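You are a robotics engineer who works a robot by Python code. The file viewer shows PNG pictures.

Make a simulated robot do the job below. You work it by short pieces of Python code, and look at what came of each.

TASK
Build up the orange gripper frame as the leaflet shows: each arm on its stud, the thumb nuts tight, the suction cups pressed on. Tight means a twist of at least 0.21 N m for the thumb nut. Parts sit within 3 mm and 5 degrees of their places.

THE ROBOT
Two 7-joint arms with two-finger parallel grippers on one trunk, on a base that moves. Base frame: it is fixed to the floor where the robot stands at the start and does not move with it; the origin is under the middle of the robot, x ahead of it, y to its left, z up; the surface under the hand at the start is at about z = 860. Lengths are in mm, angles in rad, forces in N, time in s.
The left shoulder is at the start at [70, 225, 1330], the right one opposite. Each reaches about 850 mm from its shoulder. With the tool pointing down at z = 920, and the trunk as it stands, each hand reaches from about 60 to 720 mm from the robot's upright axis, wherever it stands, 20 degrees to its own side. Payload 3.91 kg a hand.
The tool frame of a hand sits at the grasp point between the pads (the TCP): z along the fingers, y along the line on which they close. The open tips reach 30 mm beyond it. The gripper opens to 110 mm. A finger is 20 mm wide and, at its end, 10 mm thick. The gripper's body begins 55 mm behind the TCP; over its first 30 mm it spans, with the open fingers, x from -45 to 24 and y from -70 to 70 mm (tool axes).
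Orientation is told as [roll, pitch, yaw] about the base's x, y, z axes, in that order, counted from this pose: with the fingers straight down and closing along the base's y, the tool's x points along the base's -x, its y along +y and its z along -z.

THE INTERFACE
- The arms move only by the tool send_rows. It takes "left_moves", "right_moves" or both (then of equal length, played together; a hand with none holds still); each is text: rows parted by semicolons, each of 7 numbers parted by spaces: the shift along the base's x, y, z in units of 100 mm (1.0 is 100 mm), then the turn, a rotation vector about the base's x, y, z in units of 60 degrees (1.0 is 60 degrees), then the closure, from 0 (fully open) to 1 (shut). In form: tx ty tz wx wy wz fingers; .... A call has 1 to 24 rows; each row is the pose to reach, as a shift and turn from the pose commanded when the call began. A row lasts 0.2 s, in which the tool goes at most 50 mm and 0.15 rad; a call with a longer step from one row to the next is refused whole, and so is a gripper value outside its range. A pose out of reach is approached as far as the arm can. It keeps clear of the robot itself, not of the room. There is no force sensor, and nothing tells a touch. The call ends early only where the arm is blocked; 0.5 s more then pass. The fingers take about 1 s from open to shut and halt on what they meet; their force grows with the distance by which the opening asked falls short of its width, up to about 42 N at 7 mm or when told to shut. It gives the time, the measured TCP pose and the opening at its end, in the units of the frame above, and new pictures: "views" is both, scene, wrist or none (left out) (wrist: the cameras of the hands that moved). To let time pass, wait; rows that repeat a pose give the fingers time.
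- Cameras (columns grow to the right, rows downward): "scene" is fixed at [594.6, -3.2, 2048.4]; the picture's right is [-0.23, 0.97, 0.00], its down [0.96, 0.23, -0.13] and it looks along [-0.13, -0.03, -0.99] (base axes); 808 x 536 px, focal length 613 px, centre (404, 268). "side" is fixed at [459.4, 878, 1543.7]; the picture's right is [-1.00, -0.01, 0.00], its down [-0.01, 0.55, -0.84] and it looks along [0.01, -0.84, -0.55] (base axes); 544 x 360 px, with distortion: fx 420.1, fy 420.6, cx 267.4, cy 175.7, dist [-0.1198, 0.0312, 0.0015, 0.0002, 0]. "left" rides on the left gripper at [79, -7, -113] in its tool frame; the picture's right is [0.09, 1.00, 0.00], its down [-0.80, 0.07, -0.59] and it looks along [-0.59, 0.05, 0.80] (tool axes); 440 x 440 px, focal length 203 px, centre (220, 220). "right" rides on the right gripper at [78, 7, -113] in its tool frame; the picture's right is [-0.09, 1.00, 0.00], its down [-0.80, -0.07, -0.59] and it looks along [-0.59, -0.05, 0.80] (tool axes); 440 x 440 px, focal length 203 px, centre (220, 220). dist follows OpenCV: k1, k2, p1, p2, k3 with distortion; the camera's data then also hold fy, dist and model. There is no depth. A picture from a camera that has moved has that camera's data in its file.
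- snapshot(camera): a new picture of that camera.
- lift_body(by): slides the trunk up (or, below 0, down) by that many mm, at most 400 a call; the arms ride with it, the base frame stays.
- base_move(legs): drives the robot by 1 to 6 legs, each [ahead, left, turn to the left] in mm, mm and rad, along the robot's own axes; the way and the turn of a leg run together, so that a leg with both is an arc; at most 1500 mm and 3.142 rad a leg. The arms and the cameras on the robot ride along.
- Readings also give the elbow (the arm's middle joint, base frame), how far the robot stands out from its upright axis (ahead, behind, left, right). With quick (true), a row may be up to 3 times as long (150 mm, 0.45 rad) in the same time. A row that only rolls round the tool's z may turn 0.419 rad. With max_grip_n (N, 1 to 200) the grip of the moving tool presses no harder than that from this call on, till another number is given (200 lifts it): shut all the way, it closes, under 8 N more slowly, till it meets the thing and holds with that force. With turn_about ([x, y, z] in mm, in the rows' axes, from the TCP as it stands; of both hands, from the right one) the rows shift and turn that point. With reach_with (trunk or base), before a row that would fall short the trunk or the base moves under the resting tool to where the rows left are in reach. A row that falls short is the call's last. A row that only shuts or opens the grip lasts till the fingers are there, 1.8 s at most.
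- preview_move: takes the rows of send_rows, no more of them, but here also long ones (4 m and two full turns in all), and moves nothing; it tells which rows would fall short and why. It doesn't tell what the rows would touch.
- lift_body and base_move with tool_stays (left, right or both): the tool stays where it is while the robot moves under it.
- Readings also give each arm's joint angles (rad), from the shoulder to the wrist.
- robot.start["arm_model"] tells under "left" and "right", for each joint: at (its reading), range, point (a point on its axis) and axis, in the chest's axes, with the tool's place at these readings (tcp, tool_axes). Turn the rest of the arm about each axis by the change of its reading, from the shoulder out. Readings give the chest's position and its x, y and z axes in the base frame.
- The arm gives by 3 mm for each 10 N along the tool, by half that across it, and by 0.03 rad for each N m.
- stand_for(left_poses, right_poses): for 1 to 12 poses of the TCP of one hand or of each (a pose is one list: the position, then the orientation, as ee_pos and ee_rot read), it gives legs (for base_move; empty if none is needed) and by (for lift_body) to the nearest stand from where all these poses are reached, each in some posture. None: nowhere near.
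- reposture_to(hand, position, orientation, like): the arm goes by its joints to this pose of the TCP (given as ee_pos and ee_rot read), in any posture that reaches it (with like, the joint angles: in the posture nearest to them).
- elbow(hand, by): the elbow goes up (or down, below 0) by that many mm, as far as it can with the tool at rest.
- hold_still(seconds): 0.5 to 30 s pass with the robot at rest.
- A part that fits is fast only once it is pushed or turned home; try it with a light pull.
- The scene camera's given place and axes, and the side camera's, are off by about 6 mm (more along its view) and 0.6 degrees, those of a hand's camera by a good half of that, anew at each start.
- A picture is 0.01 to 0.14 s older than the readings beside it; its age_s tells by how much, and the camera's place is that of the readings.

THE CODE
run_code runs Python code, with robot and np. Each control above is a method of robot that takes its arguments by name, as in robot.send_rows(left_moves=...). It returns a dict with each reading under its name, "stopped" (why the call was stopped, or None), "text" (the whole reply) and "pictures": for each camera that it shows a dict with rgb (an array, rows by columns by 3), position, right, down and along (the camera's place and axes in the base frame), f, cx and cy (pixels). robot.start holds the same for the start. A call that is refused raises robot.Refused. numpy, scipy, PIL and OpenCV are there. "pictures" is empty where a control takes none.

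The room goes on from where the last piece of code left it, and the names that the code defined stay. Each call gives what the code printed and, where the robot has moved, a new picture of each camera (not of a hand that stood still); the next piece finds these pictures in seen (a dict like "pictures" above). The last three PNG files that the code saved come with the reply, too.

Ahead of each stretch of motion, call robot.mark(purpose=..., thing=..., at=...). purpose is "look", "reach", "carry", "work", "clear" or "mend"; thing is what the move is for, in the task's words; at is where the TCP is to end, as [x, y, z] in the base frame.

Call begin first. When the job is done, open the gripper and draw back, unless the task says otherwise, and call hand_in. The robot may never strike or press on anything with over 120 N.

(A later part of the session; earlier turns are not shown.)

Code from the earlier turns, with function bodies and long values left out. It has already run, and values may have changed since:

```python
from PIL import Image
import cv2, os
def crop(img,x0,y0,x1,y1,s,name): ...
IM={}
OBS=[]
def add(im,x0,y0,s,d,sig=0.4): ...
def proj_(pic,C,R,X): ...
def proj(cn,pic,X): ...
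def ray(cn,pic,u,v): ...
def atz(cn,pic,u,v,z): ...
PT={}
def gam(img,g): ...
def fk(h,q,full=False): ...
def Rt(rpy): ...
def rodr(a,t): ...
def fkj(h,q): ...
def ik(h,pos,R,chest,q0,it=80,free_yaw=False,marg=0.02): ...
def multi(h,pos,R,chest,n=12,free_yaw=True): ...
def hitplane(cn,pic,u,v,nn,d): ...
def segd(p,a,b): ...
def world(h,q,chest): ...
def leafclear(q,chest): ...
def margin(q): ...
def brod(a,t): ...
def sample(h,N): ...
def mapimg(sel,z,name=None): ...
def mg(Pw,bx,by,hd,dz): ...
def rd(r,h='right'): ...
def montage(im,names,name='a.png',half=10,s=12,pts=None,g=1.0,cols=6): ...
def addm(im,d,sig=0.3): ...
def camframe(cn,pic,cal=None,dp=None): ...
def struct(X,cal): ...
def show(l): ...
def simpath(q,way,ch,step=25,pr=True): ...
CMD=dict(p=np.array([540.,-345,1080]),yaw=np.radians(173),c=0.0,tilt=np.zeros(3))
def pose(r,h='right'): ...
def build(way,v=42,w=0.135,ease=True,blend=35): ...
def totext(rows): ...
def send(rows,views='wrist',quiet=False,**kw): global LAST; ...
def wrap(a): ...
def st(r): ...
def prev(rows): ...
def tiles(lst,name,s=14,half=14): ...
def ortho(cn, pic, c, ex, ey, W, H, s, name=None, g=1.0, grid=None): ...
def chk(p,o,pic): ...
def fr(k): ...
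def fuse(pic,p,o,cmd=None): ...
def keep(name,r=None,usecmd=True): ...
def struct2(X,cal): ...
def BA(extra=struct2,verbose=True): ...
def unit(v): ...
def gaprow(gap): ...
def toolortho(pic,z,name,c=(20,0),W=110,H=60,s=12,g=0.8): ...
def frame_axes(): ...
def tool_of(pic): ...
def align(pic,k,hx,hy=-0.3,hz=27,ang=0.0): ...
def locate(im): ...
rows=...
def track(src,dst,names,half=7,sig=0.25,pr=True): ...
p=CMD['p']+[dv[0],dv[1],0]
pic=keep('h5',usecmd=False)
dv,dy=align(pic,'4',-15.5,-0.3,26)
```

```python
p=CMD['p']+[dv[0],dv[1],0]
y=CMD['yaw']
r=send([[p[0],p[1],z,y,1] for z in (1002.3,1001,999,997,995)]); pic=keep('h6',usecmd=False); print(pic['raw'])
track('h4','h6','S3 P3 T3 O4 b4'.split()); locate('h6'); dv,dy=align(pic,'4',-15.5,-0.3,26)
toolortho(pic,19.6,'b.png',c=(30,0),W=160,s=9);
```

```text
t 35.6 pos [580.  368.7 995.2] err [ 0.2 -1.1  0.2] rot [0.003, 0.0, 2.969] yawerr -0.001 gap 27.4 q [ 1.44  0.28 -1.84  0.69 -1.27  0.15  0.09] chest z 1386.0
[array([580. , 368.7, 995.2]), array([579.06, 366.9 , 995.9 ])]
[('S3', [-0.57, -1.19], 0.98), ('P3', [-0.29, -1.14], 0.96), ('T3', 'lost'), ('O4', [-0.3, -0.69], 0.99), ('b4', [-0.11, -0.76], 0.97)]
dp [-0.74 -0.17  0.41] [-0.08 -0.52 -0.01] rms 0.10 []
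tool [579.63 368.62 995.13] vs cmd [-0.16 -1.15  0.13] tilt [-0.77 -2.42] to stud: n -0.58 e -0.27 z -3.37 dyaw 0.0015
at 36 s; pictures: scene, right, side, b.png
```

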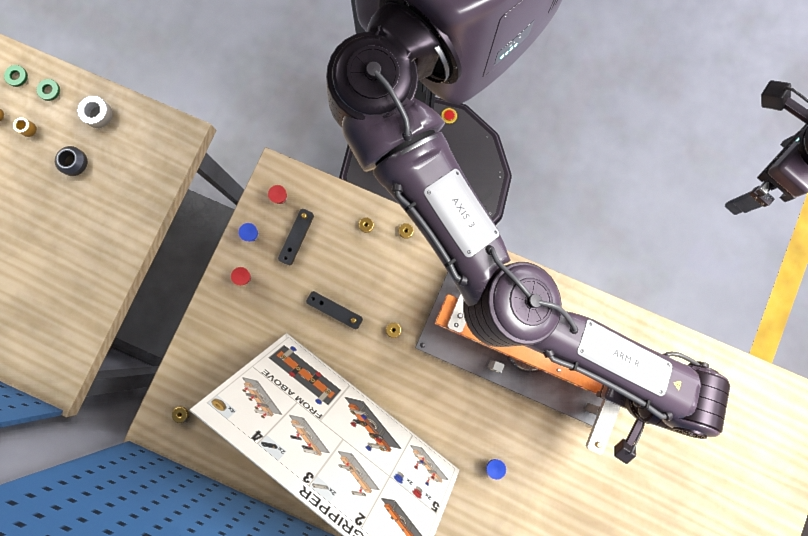

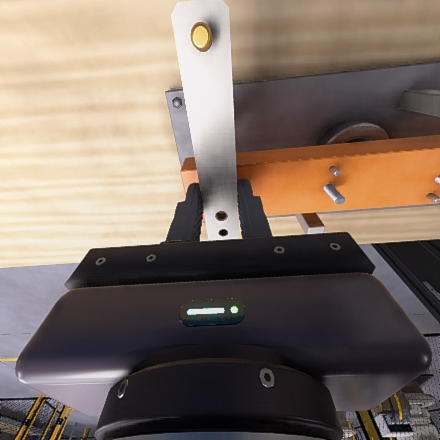

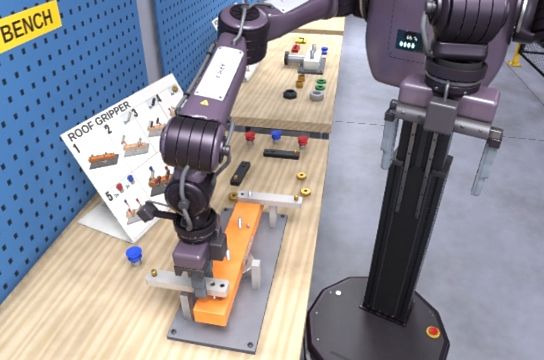

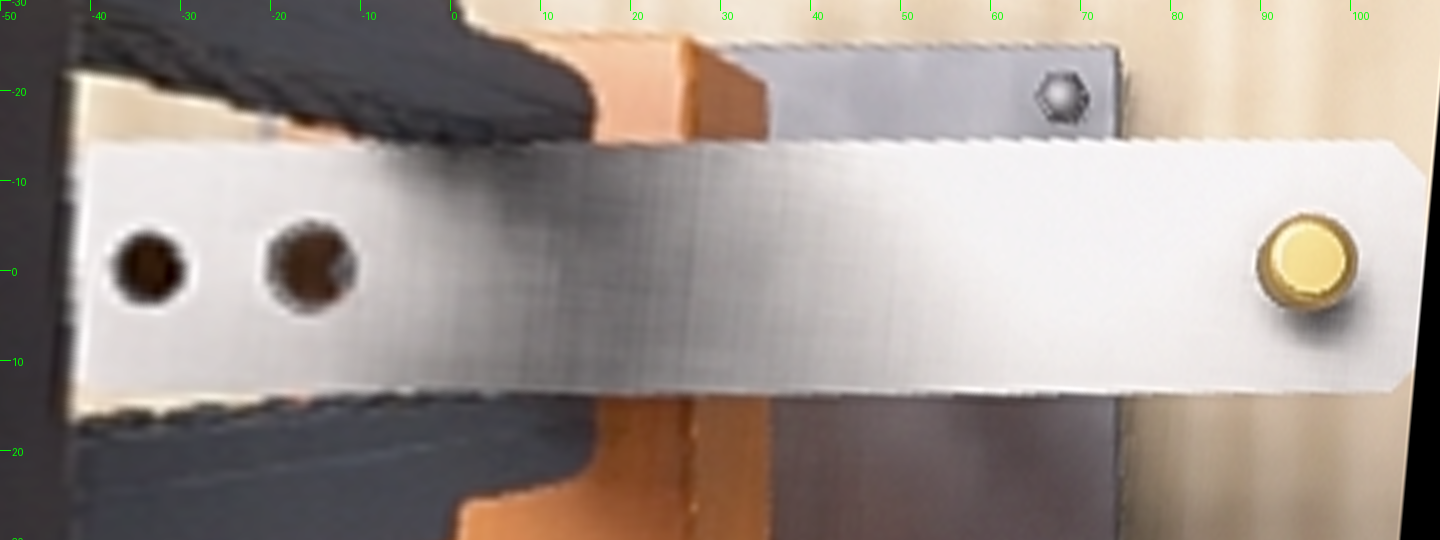

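```python
p=CMD['p']+0.7*np.array([dv[0],dv[1],0])
r=send(build([(p[0],p[1],972)],v=8)); pic=keep('h7',usecmd=False); print(pic['raw'])
toolortho(pic,19.6,'b.png',c=(30,0),W=160,s=9);
```

```text
t 36.9 pos [579.5 369.4 975. ] err [ 0.1 -0.3  3. ] rot [0.004, 0.002, 2.974] yawerr 0.004 gap 27.4 q [ 1.4   0.23 -1.87  0.59 -1.24  0.17  0.06] chest z 1388.3
[array([579.5, 369.4, 975. ]), array([578.  , 369.34, 975.05])]
at 37 s; pictures: scene, right, side, b.png
```

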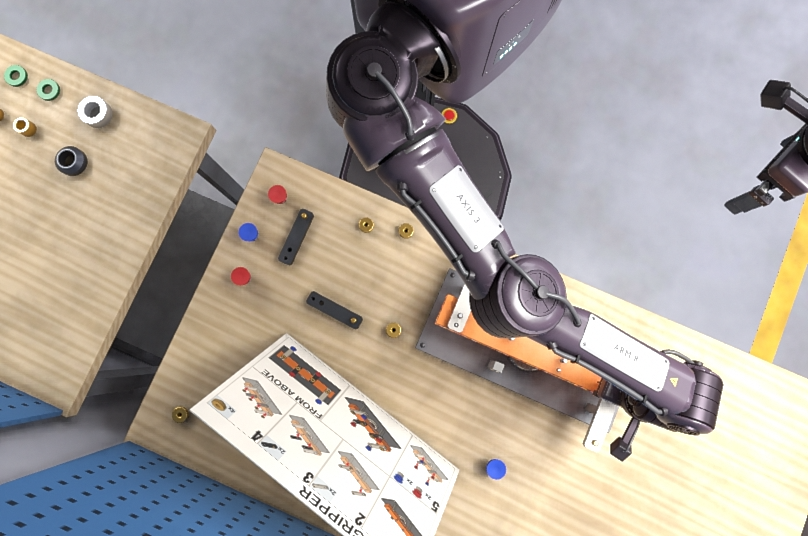

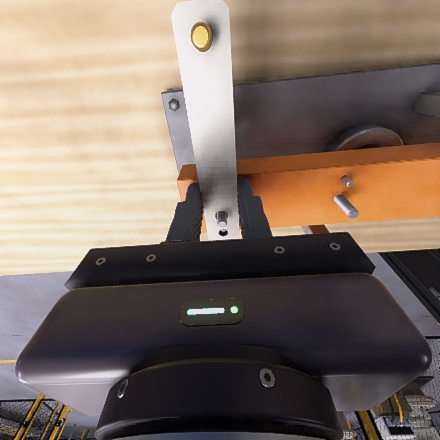

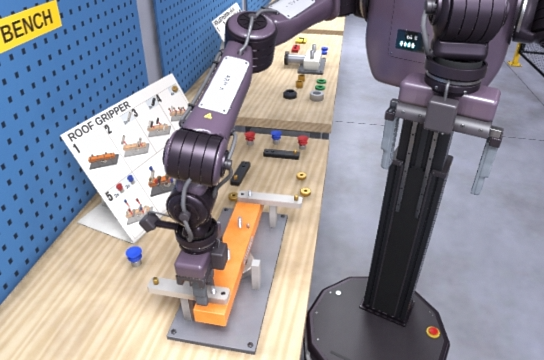

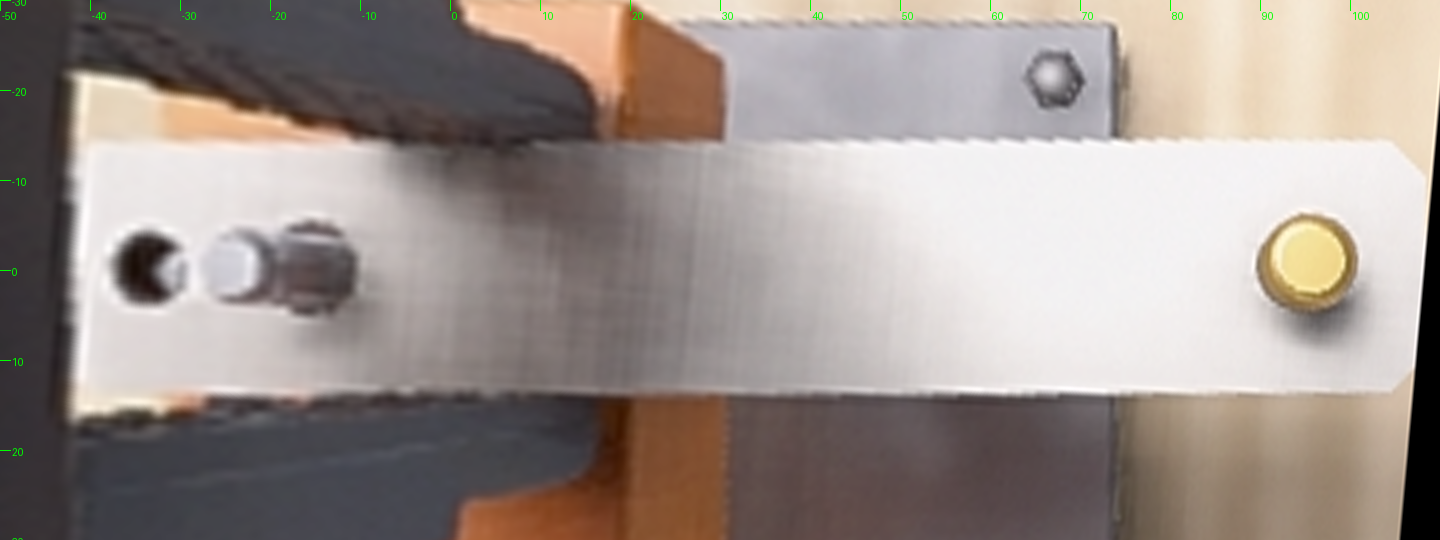

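```python
def release(z,gap=48):
    p=CMD['p'].copy(); return send([[p[0],p[1],z,CMD['yaw'],CMD['c']],[p[0],p[1],z,CMD['yaw'],1-gap/110]],views='none')
robot.mark(purpose='clear',thing='grey arm',at=[CMD['p'][0],CMD['p'][1],1010])
release(974); p=CMD['p'].copy()
uC=unit(PT['Cp']-PT['Cb']); yawC=np.arctan2(uC[1],uC[0])+np.pi; gC=PT['Ch']-20*uC; print(np.degrees(yawC),gC)
robot.mark(purpose='reach',thing='black arm',at=[gC[0],gC[1],890])
rows=build([(p[0],p[1],1016),(560,100,1014),(520,-140,1000),(gC[0],gC[1],935,yawC)],blend=18,v=46); prev(rows)
r=send(rows); pic=keep('c1')
montage('c1','Ch Cp Cb R1 B1 R2 Dh Dp'.split(),half=24,s=6,cols=4)
```

```text
t 38.4 pos [578.3 370.8 975.3] err [-1.1  1.1  1.3] rot [0.004, 0.0, 2.974] yawerr 0.004 gap 48.4 q [ 1.4   0.23 -1.87  0.59 -1.24  0.17  0.06] chest z 1386.2
170.44542363052182 [ 440.93 -268.32  870.59]
17 rows: every row is in reach
t 43.0 pos [ 440.9 -268.   935.5] err [-0.   0.3  0.5] rot [0.004, 0.0, 2.974] yawerr -0.001 gap 48.4 q [ 0.99  2.24 -2.45  2.25 -0.21 -0.32 -0.79] chest z 1383.8
at 43 s; pictures: scene, right, side, a.png
```

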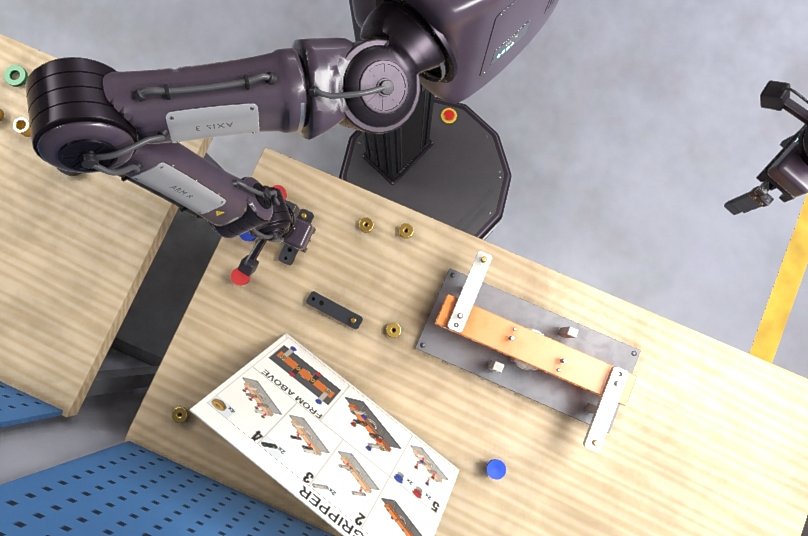

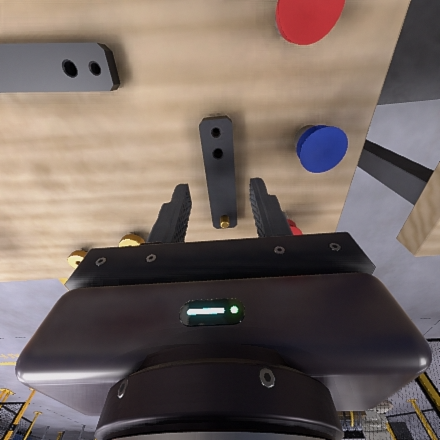

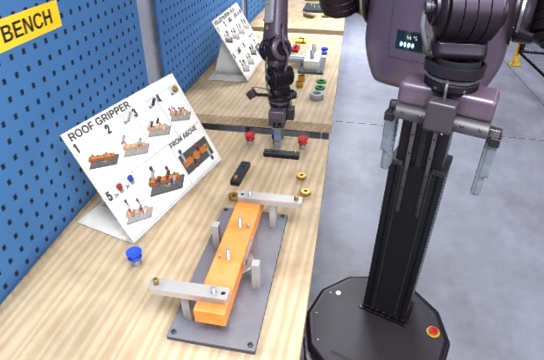

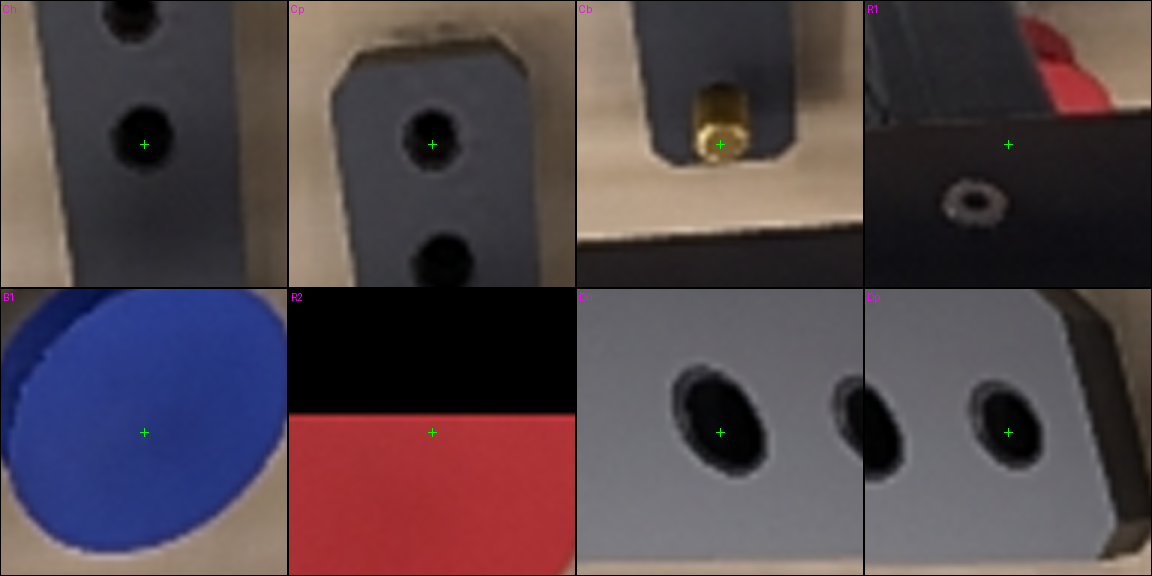

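```python
addm('c1',dict(Ch=(143,137),Cp=(432,139),Cb=(720,141),Dh=(719,421),Dp=(1006,425)),0.25); locate('c1')
print(tool_of(pic)[0]-CMD['p'], atz('right',pic,*[o for o in OBS if o[:2]==('c1','Ch')][0][2:4],870.6),PT['Ch'])
rows=build([(gC[0],gC[1],890.5,yawC)],v=25); rows=np.vstack([rows,np.r_[rows[-1,:4],1]])
t=robot.preview_move(right_moves=totext(rows))['text']; print(t)
if 'every row' in t:
    r=send(rows); pic=keep('g3'); toolortho(pic,20,'a.png',g=0.6);
```

```text
dp [0.01 0.65 0.29] [-0.29  0.2  -0.59] rms 0.20 []
[-0.97  0.47  0.69] [ 460.93 -271.57  870.6 ] [ 460.66 -271.64  870.59]
every row is in reach
t 45.3 pos [ 440.2 -267.9  891.4] err [-0.7  0.4  0.9] rot [0.006, -0.004, 2.97] yawerr -0.005 gap 27.0 q [ 0.91  1.93 -2.53  2.13  0.02 -0.34 -0.65] chest z 1382.7
at 45 s; pictures: scene, right, side, a.png
```

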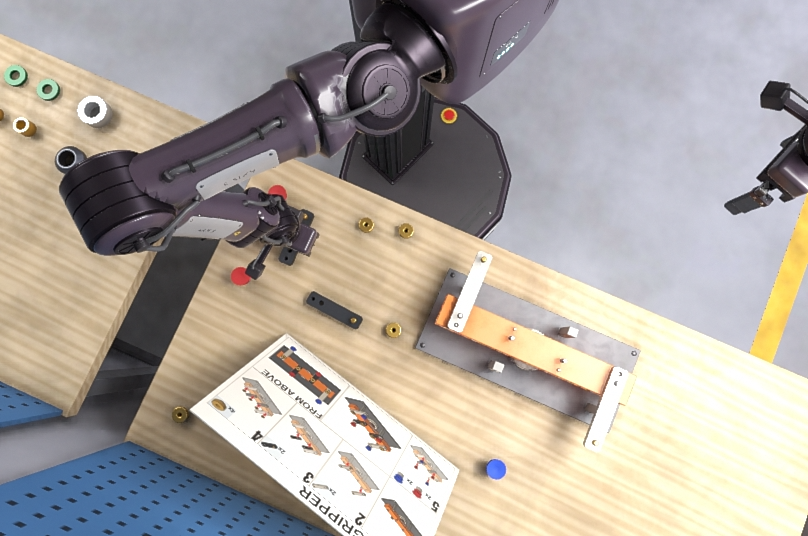

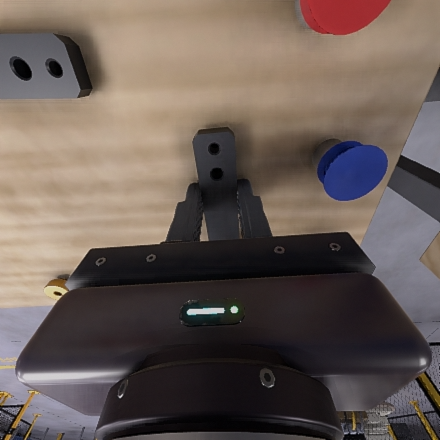

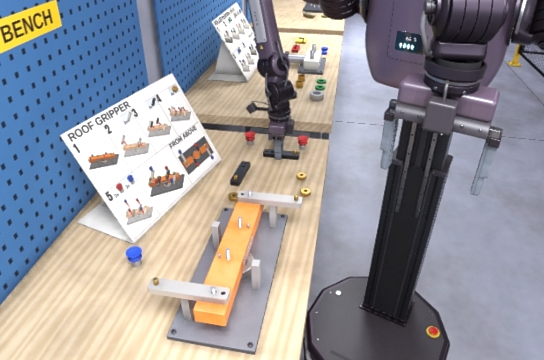

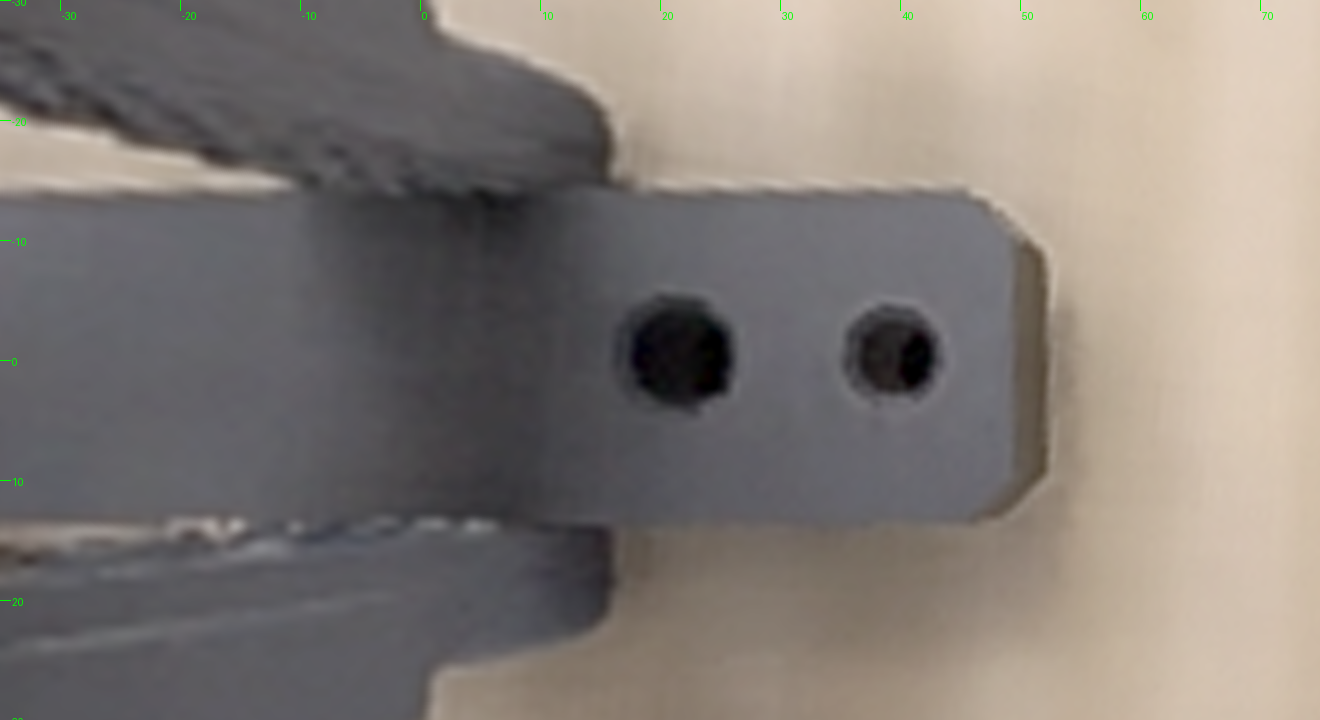

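```python
nF,eF=frame_axes(); YF=np.arctan2(nF[1],nF[0])+np.pi
t3=PT['S3']-20.9*nF; h=t3-30*eF
robot.mark(purpose='carry',thing='black arm',at=[t3[0],t3[1],974])
rows=build([(gC[0],gC[1],935),(530,-130,1008),(535,50,1015),(h[0],h[1],1013,YF),(t3[0],t3[1],1005,YF)],blend=50)
t=robot.preview_move(right_moves=totext(rows))['text']; print(len(rows),t)
if 'every row' in t:
    r=send(rows); pic=keep('h8')
    montage('h8','S2 P2 S4 T2 b4 O4 T4'.split(),half=20,s=7,cols=4)
    toolortho(pic,21,'b.png',g=0.7);
```

```text
17 every row is in reach
t 49.2 pos [ 526.7  276.  1005.3] err [ 0.5 -0.5  0.3] rot [0.0, 0.0, 2.97] yawerr -0.001 gap 27.0 q [ 1.49  0.67 -1.81  1.45 -1.27 -0.03  0.43] chest z 1380.3
at 49 s; pictures: scene, right, side, a.png, b.png
```

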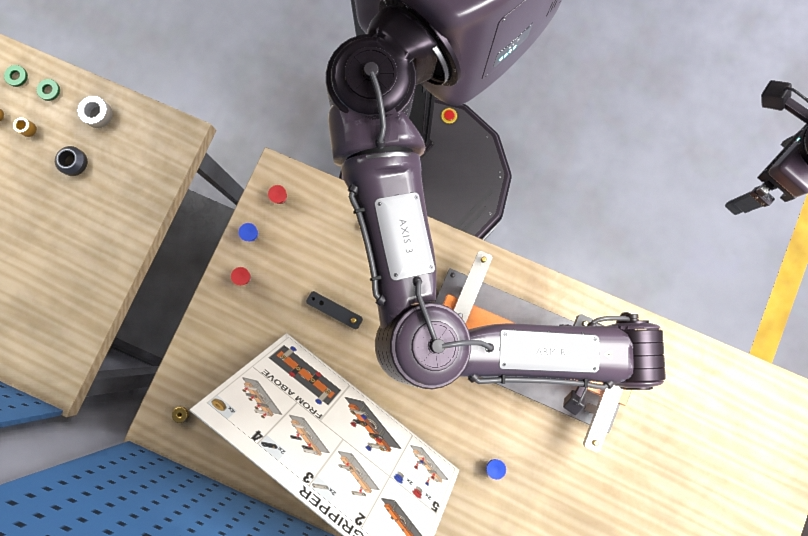

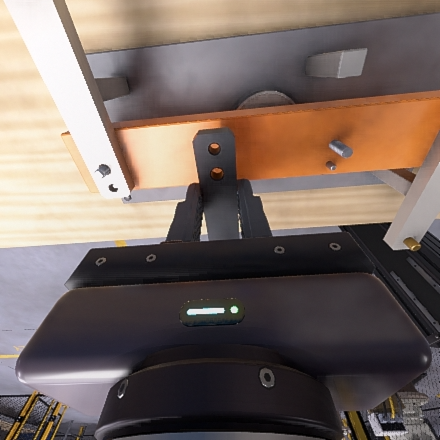

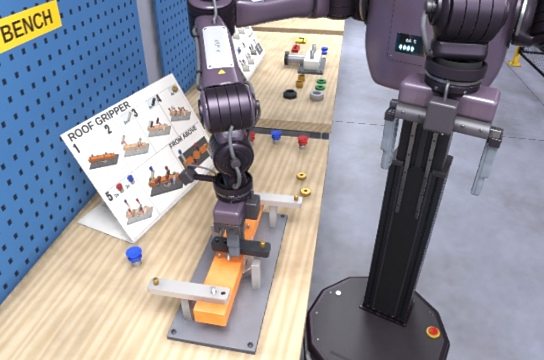

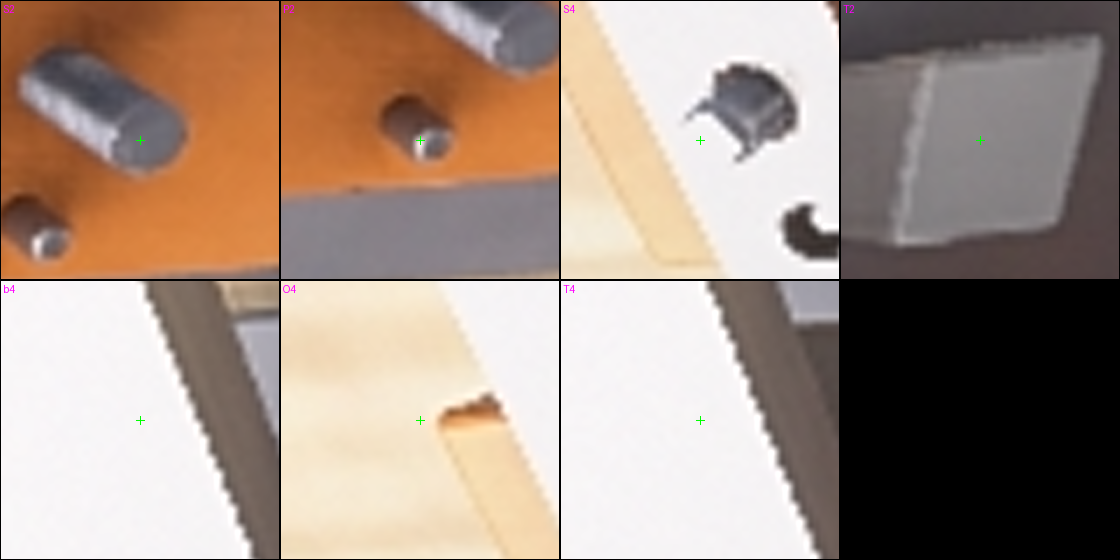

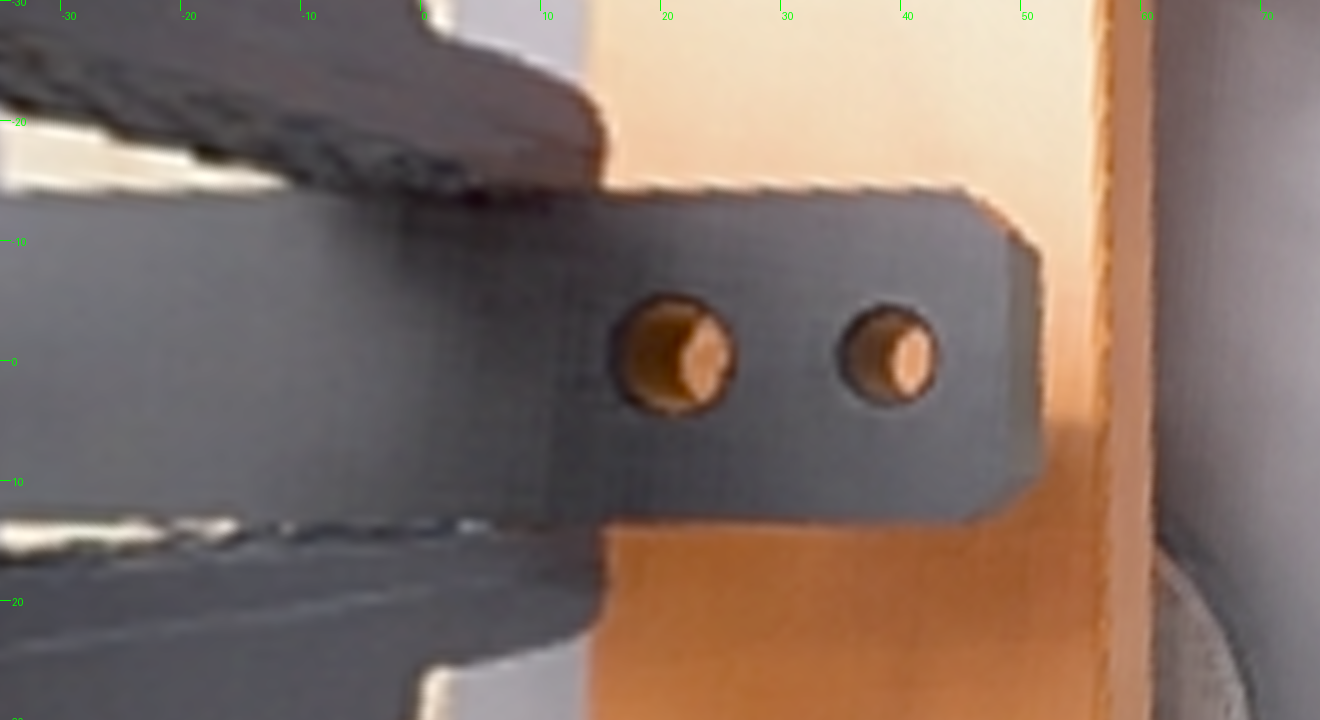

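```python
print(pic['raw'])
addm('h8',dict(S2=(149,137),P2=(433,143),T2=(996,140),S4=(714,138),O4=(438,424)),0.25)
locate('h8'); dv,dy=align(pic,'3',21.15,-0.4,28)
```

```text
[array([ 526.7,  276. , 1005.3]), array([ 525.36,  276.63, 1006.91]), array([ 526.2 ,  276.45, 1005.  ])]
dp [-1.16  0.1  -0.29] [ 0.13 -2.02 -0.24] rms 0.34 [('S2', [0.6, 0.4])]
tool [ 526.56  277.73 1006.01] vs cmd [0.37 1.28 1.01] tilt [0.02 0.06] to stud: n -0.39 e -1.71 z -12.29 dyaw 0.0006
at 49 s; pictures: none, as the robot has not moved
```

```python
BA(); show('S1 S2 S3 S4 P2 T2 O4'); dv,dy=align(pic,'3',21.15,-0.4,28)
for o in OBS:
    if o[0]=='h8': print(o[1],(proj(*IM['h8'],PT[o[1]])[0]-o[2:4]).round(2))
pT,RT=tool_of(pic)
toolortho(pic,pT[2]-965.8,'a.png',c=(21,0),W=40,H=260,s=5.5,g=1.3);
im=Image.open('a.png').rotate(90,expand=True); im.save('a.png')
montage('h8','S2 P2 S4 T2 O4'.split(),name='b.png',half=12,s=12,cols=5,g=1.5)
```

```text
right cal [-0.06  0.28 -4.98] [0.03 0.02 0.03] sd [0.3  0.61 0.81] [0.08 0.06 0.05]
h4 rms 0.09 dp [ 0.56 -0.2  -0.3 ] [ 0.25  0.09 -0.51] []
h5 rms 0.16 dp [-0.12  0.28  0.08] [-0.37  0.92  0.41] []
h6 rms 0.06 dp [-0.27 -0.12  0.26] [-0.04 -0.18 -0.33] []
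c1 rms 0.06 dp [0.04 0.46 0.2 ] [-0.29  0.14 -0.28] []
h8 rms 0.22 dp [-0.87  0.01 -0.32] [ 0.29 -1.35 -0.07] []
S1 [512.8, 75.6, 965.7]; S2 [529.8, 174.1, 965.7]; S3 [546.7, 272.5, 965.8]; S4 [563.8, 370.9, 965.7]; P2 [512.0, 177.1, 949.9]; T2 [584.9, 164.2, 939.9]; O4 [597.1, 399.7, 939.8]
tool [ 526.57  277.33 1005.98] vs cmd [0.37 0.88 0.98] tilt [ 0.01 -0.59] to stud: n -0.45 e -1.76 z -12.18 dyaw 0.0001
S2 [0.29 0.32]
P2 [-0.26 -0.37]
T2 [-0.08  0.02]
S4 [0.08 0.13]
O4 [-0.15 -0.17]
at 49 s; pictures: a.png, b.png
```

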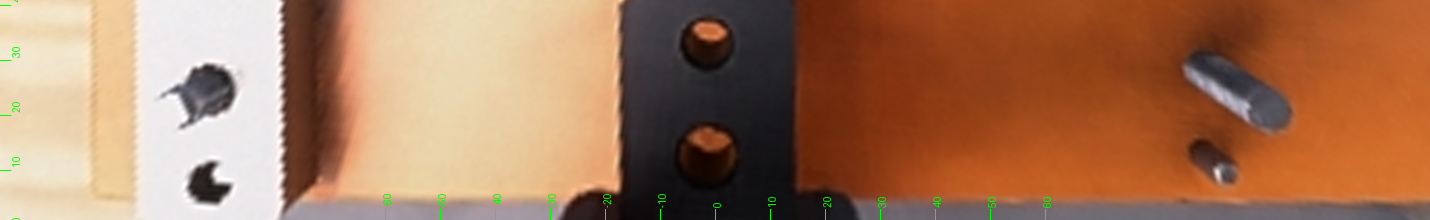

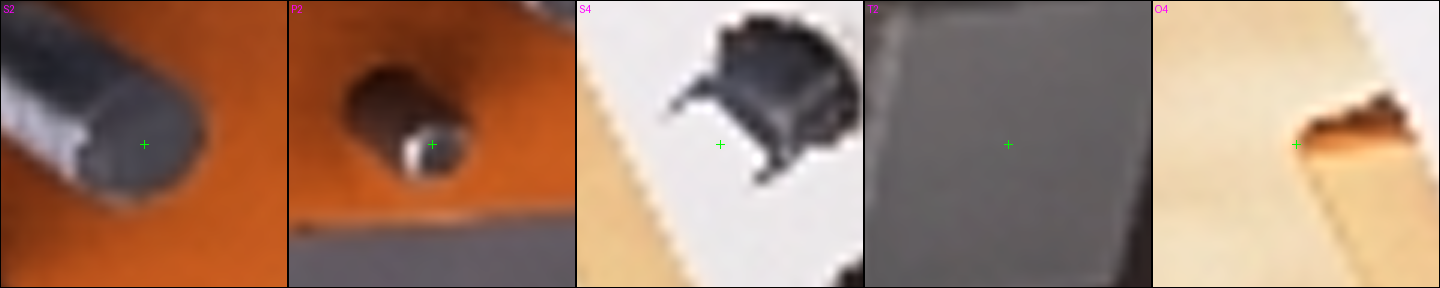

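```python
p=CMD['p']-1.5*eF-0.4*nF; y=CMD['yaw']
r=send([[p[0],p[1],z,y,1] for z in (1003.5,1001.5,999,997,995)]); pic=keep('h9',usecmd=False); print(pic['raw'])
track('h8','h9','S2 P2 S4 O4'.split()); locate('h9'); dv,dy=align(pic,'3',21.15,-0.4,28)
if tool_of(pic)[0][2]<997.5:
    p=CMD['p']+0.7*np.array([dv[0],dv[1],0])
    r=send(build([(p[0],p[1],973.5)],v=8)); pic=keep('h10',usecmd=False); print(pic['raw'])
toolortho(pic,21,'b.png',g=0.7);
```

```text
t 51.1 pos [525.5 274.5 995.5] err [-0.  -0.5  0.5] rot [-0.002, -0.004, 2.971] yawerr 0.000 gap 27.0 q [ 1.47  0.67 -1.82  1.45 -1.25 -0.04  0.43] chest z 1380.3
[array([525.5, 274.5, 995.5]), array([525.81, 275.41, 994.65])]
[('S2', [0.33, 0.02], 0.97), ('P2', [0.45, 0.18], 0.97), ('S4', [-0.01, -0.31], 0.97), ('O4', [-0.08, -0.2], 0.97)]
dp [ 0.02  0.27 -0.25] [ 0.21 -0.57  0.79] rms 0.21 []
tool [525.63 275.03 995.42] vs cmd [ 0.08 -0.02  0.42] tilt [-2.31  2.78] to stud: n 0.16 e 0.57 z -1.57 dyaw -0.0012
t 52.3 pos [524.9 275.7 974.6] err [-0.8  0.3  1.1] rot [-0.002, -0.002, 2.971] yawerr 0.000 gap 27.0 q [ 1.44  0.65 -1.83  1.42 -1.22 -0.06  0.41] chest z 1380.4
[array([524.9, 275.7, 974.6]), array([525.1 , 275.17, 975.92])]
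at 52 s; pictures: scene, right, side, b.png
```

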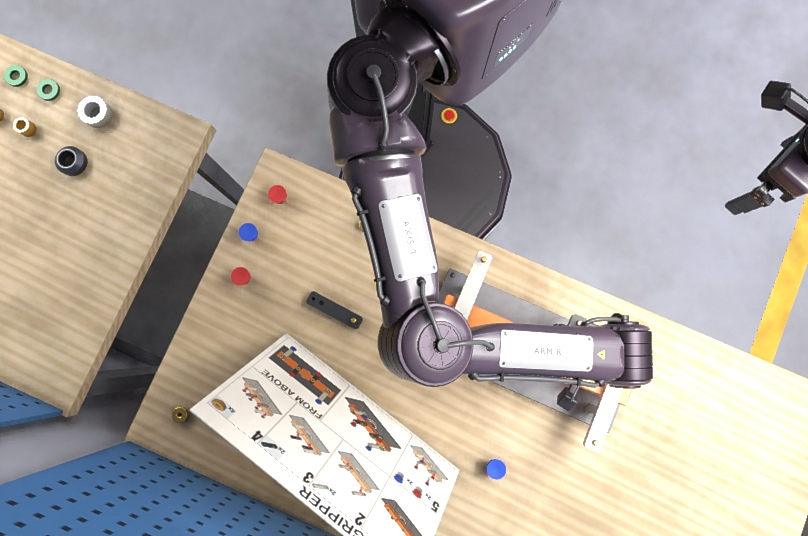

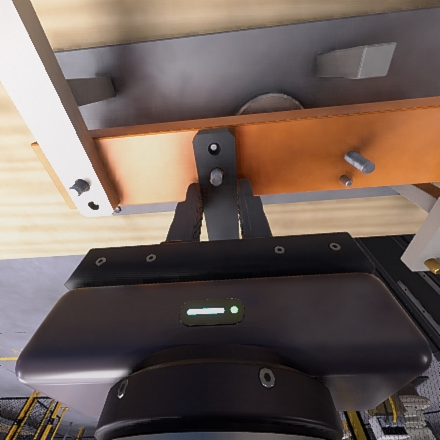

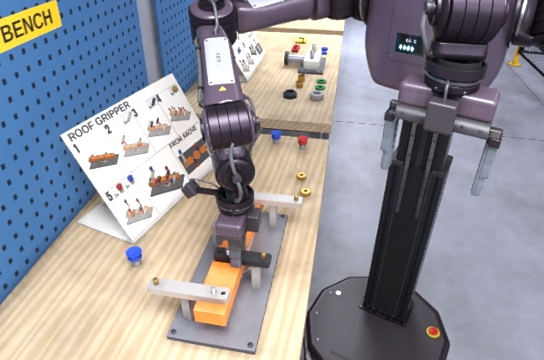

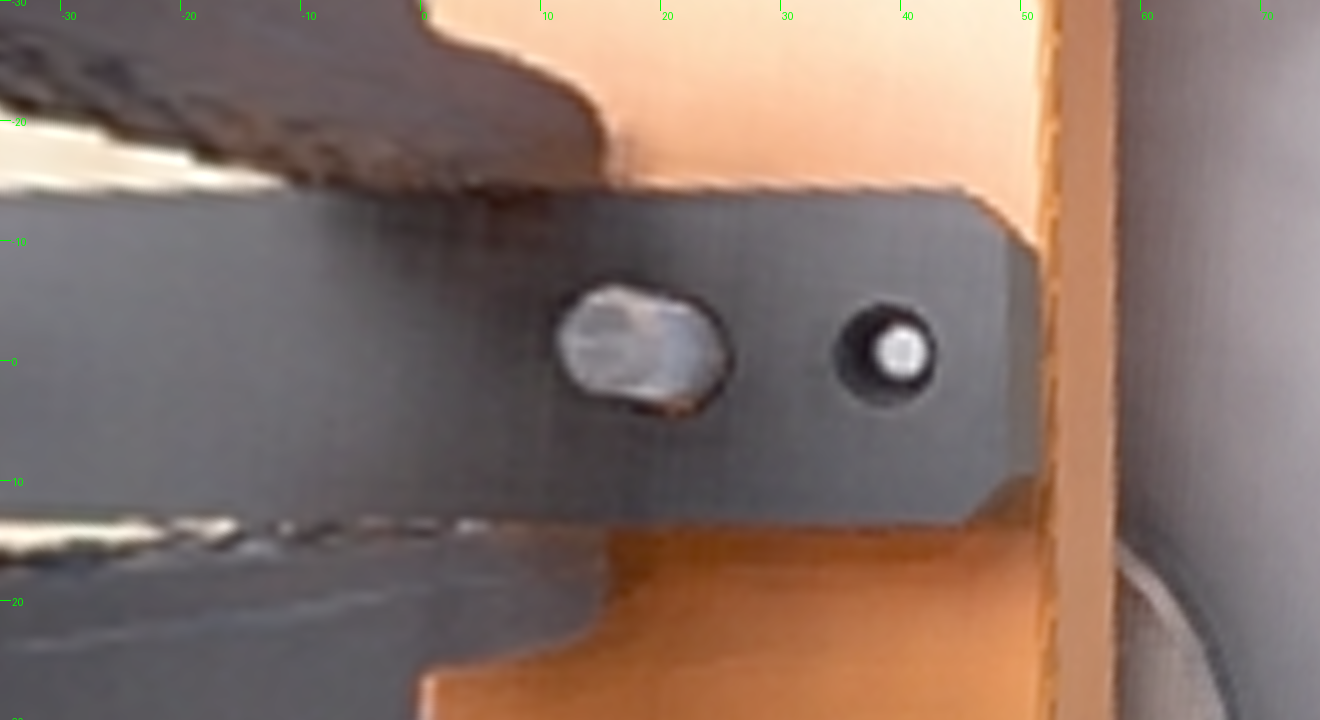

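```python
robot.mark(purpose='clear',thing='black arm',at=[CMD['p'][0],CMD['p'][1],1010])
release(974.5); p=CMD['p'].copy()
uD=unit(PT['Db']-PT['Dp']); yawD=np.arctan2(uD[1],uD[0])+np.pi; gD=PT['Dh']+15*uD; print(np.degrees(yawD),gD)
robot.mark(purpose='reach',thing='black arm',at=[gD[0],gD[1],890])
rows=build([(p[0],p[1],1016),(535,30,1012,np.radians(215)),(548,-140,975,np.radians(250)),(gD[0],gD[1],930,yawD)],blend=18,v=46)
t=robot.preview_move(right_moves=totext(rows))['text']; print(len(rows),t)
if 'every row' in t:
    r=send(rows); pic=keep('d1')
    montage('d1','Dh Dp Db N1 N2 N3 L1'.split(),half=24,s=6,cols=4)
```

```text
t 53.5 pos [525.9 274.1 975.4] err [ 0.2 -1.3  0.9] rot [0.0, -0.002, 2.971] yawerr 0.000 gap 48.3 q [ 1.44  0.66 -1.83  1.42 -1.22 -0.06  0.41] chest z 1380.3
255.61564277831715 [ 550.7  -170.3   870.55]
14 every row is in reach
t 57.5 pos [ 551.7 -170.6  928.4] err [ 1.  -0.3 -1.6] rot [-0.002, 0.0, -1.827] yawerr -0.005 gap 48.3 q [ 1.35  2.05 -2.22  2.1  -0.75 -0.29 -1.96] chest z 1381.6
at 58 s; pictures: scene, right, side, a.png
```

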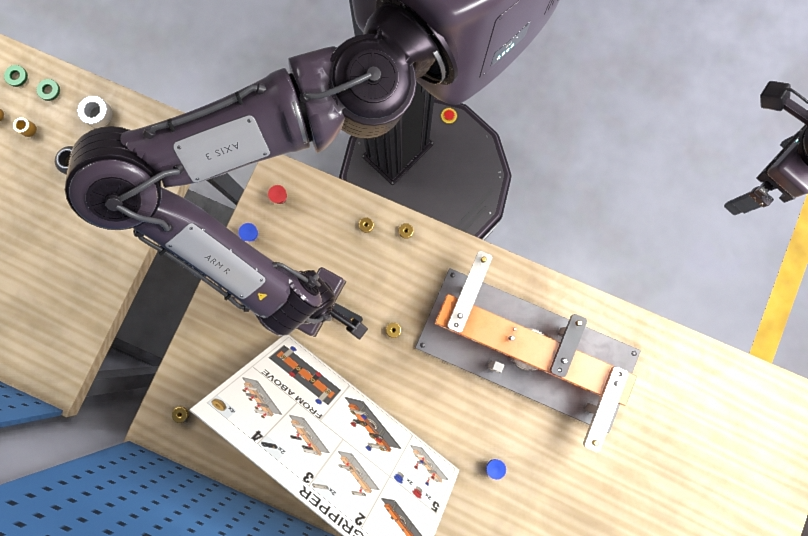

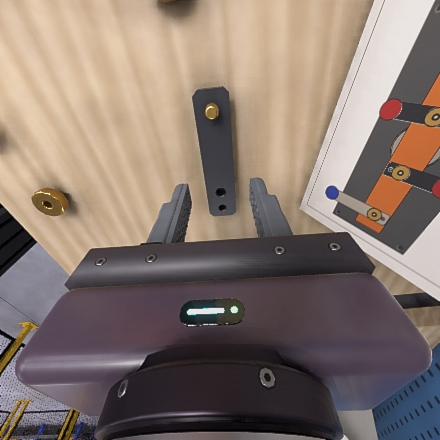

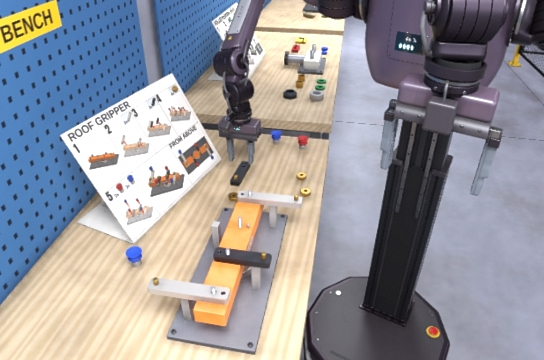

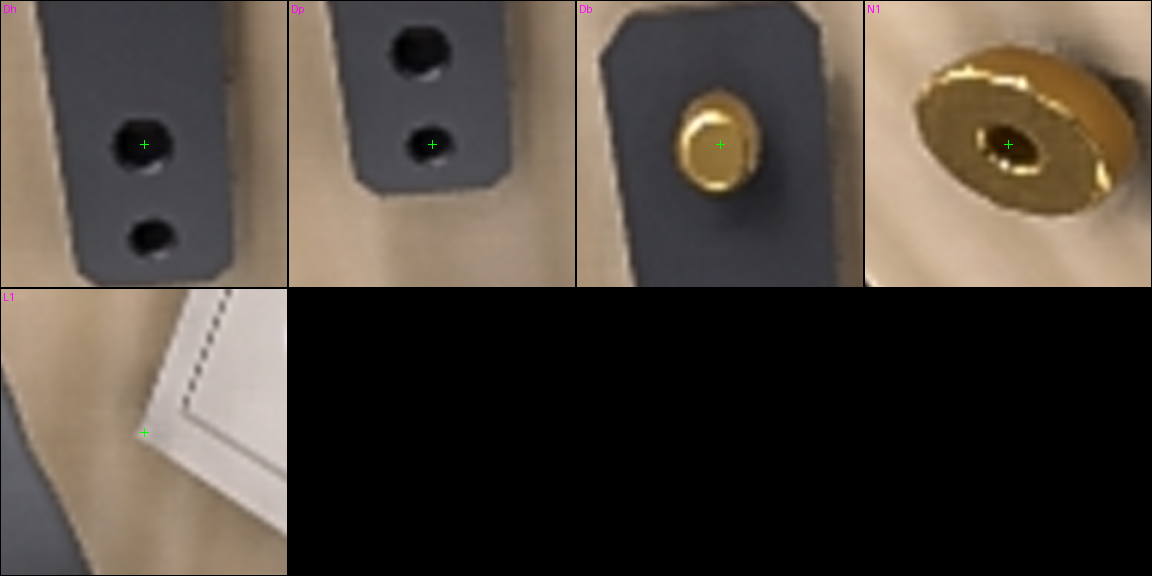

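```python
addm('d1',dict(Dh=(143,147),Dp=(431,147),Db=(717,148),N1=(1010,147)),0.25); locate('d1')
rows=build([(gD[0],gD[1],890.5,yawD)],v=25); rows=np.vstack([rows,np.r_[rows[-1,:4],1]])
r=send(rows); pic=keep('g4'); print(pic['raw']); toolortho(pic,20,'a.png',c=(15,0),W=130,s=11,g=0.6);
crop(IM['d1'][1]['rgb'],290,60,440,280,5,'b.png')
```

```text
dp [ 0.3  -0.31 -0.33] [ 0.34 -0.58  0.41] rms 0.10 []
t 59.6 pos [ 550.5 -170.4  891.4] err [-0.2 -0.1  0.9] rot [-0.006, -0.003, -1.819] yawerr 0.003 gap 27.1 q [ 1.25  1.87 -2.31  2.   -0.55 -0.28 -1.91] chest z 1381.5
[array([ 550.5, -170.4,  891.4]), array([ 549.55, -170.26,  890.29]), array([ 550.7, -170.3,  890.5])]
at 60 s; pictures: scene, right, side, a.png, b.png
```

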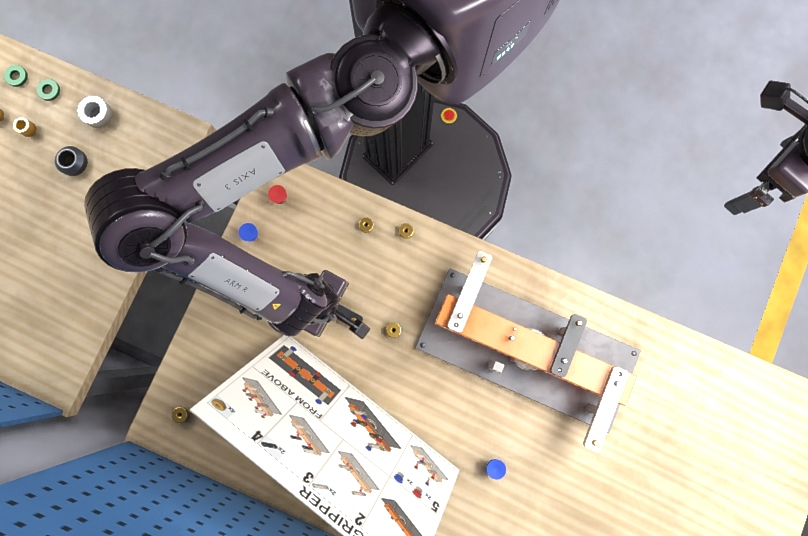

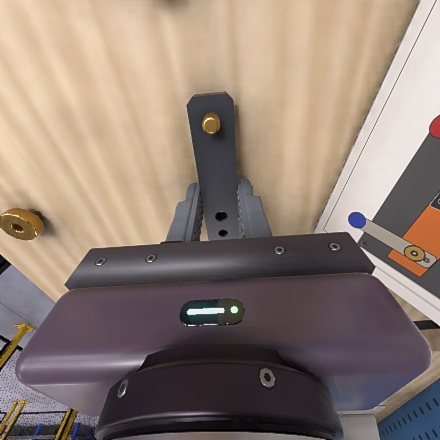

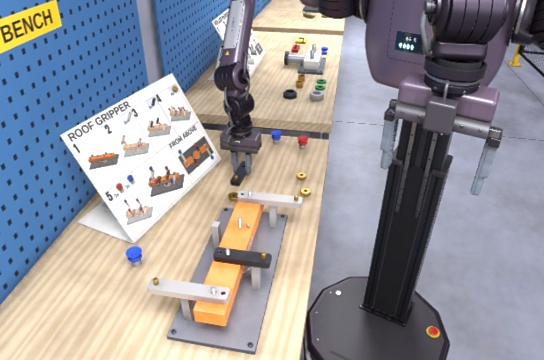

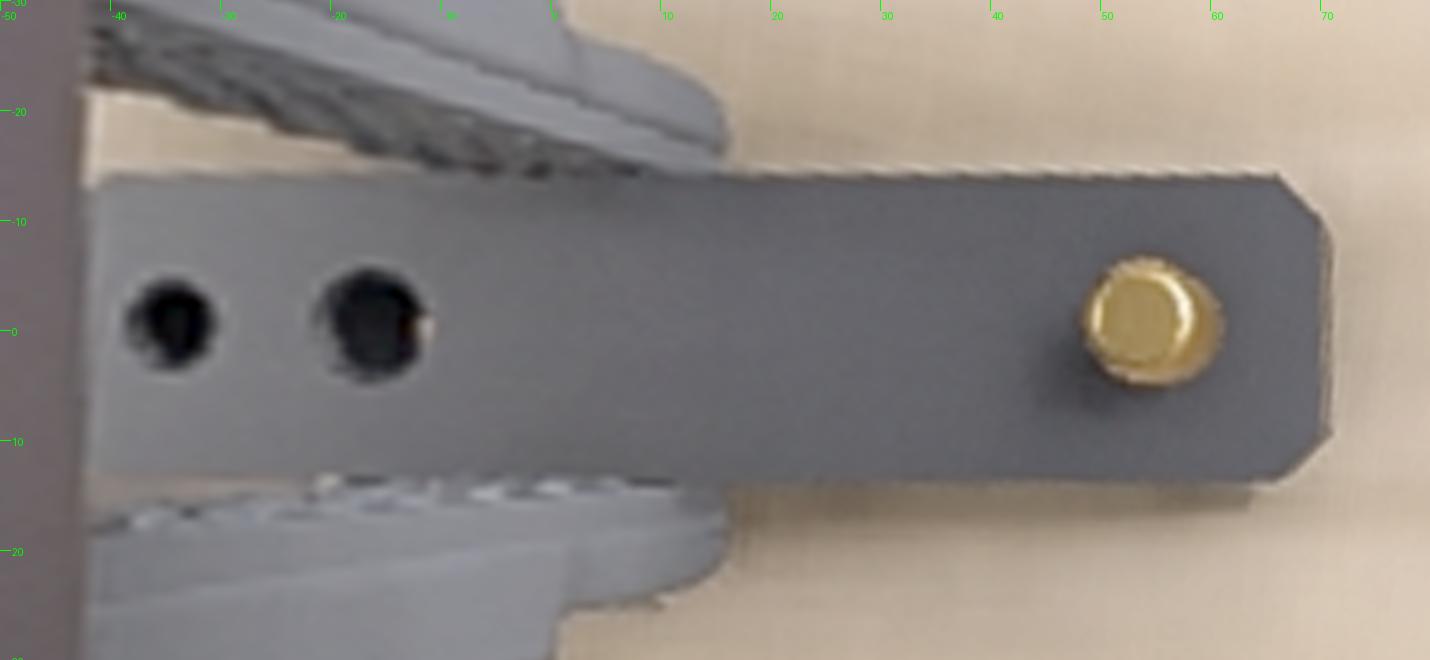

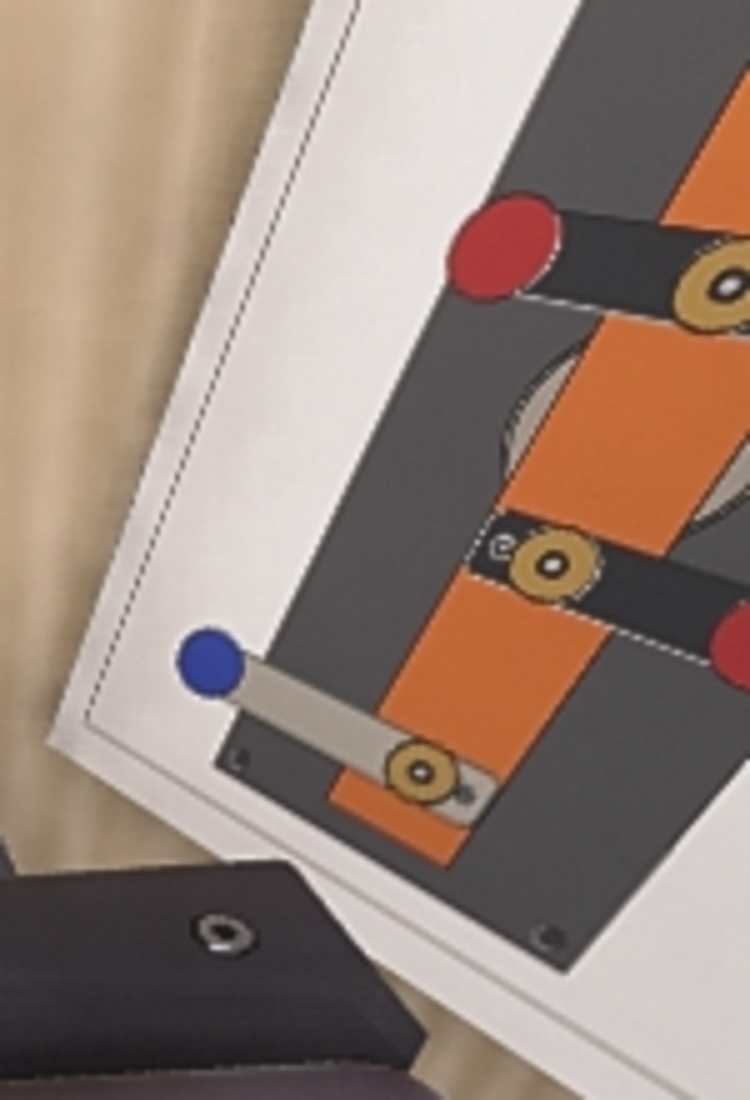

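```python
nF,eF=frame_axes(); YF=np.arctan2(nF[1],nF[0])+np.pi
t2=PT['S2']+16.1*nF; h=t2-30*eF
robot.mark(purpose='carry',thing='black arm',at=[t2[0],t2[1],974])
rows=build([(gD[0],gD[1],930),(545,-60,1012,np.radians(215)),(h[0],h[1],1012,YF),(t2[0],t2[1],1004,YF)],blend=50)
t=robot.preview_move(right_moves=totext(rows))['text']; print(len(rows),t)
if 'every row' in t:
    r=send(rows); pic=keep('h11')
    montage('h11','S1 S3 P1 P3 O2 O1 b2 b1'.split(),half=20,s=7,cols=4)
    toolortho(pic,20,'b.png',c=(15,0),W=130,s=11,g=0.7);
```

```text
14 every row is in reach
t 63.0 pos [ 546.1  170.8 1003.5] err [ 0.4 -0.6 -0.5] rot [-0.002, -0.003, 2.973] yawerr 0.002 gap 27.1 q [ 1.41  1.02 -1.74  1.78 -1.28 -0.15  0.39] chest z 1384.6
at 63 s; pictures: scene, right, side, a.png, b.png
```

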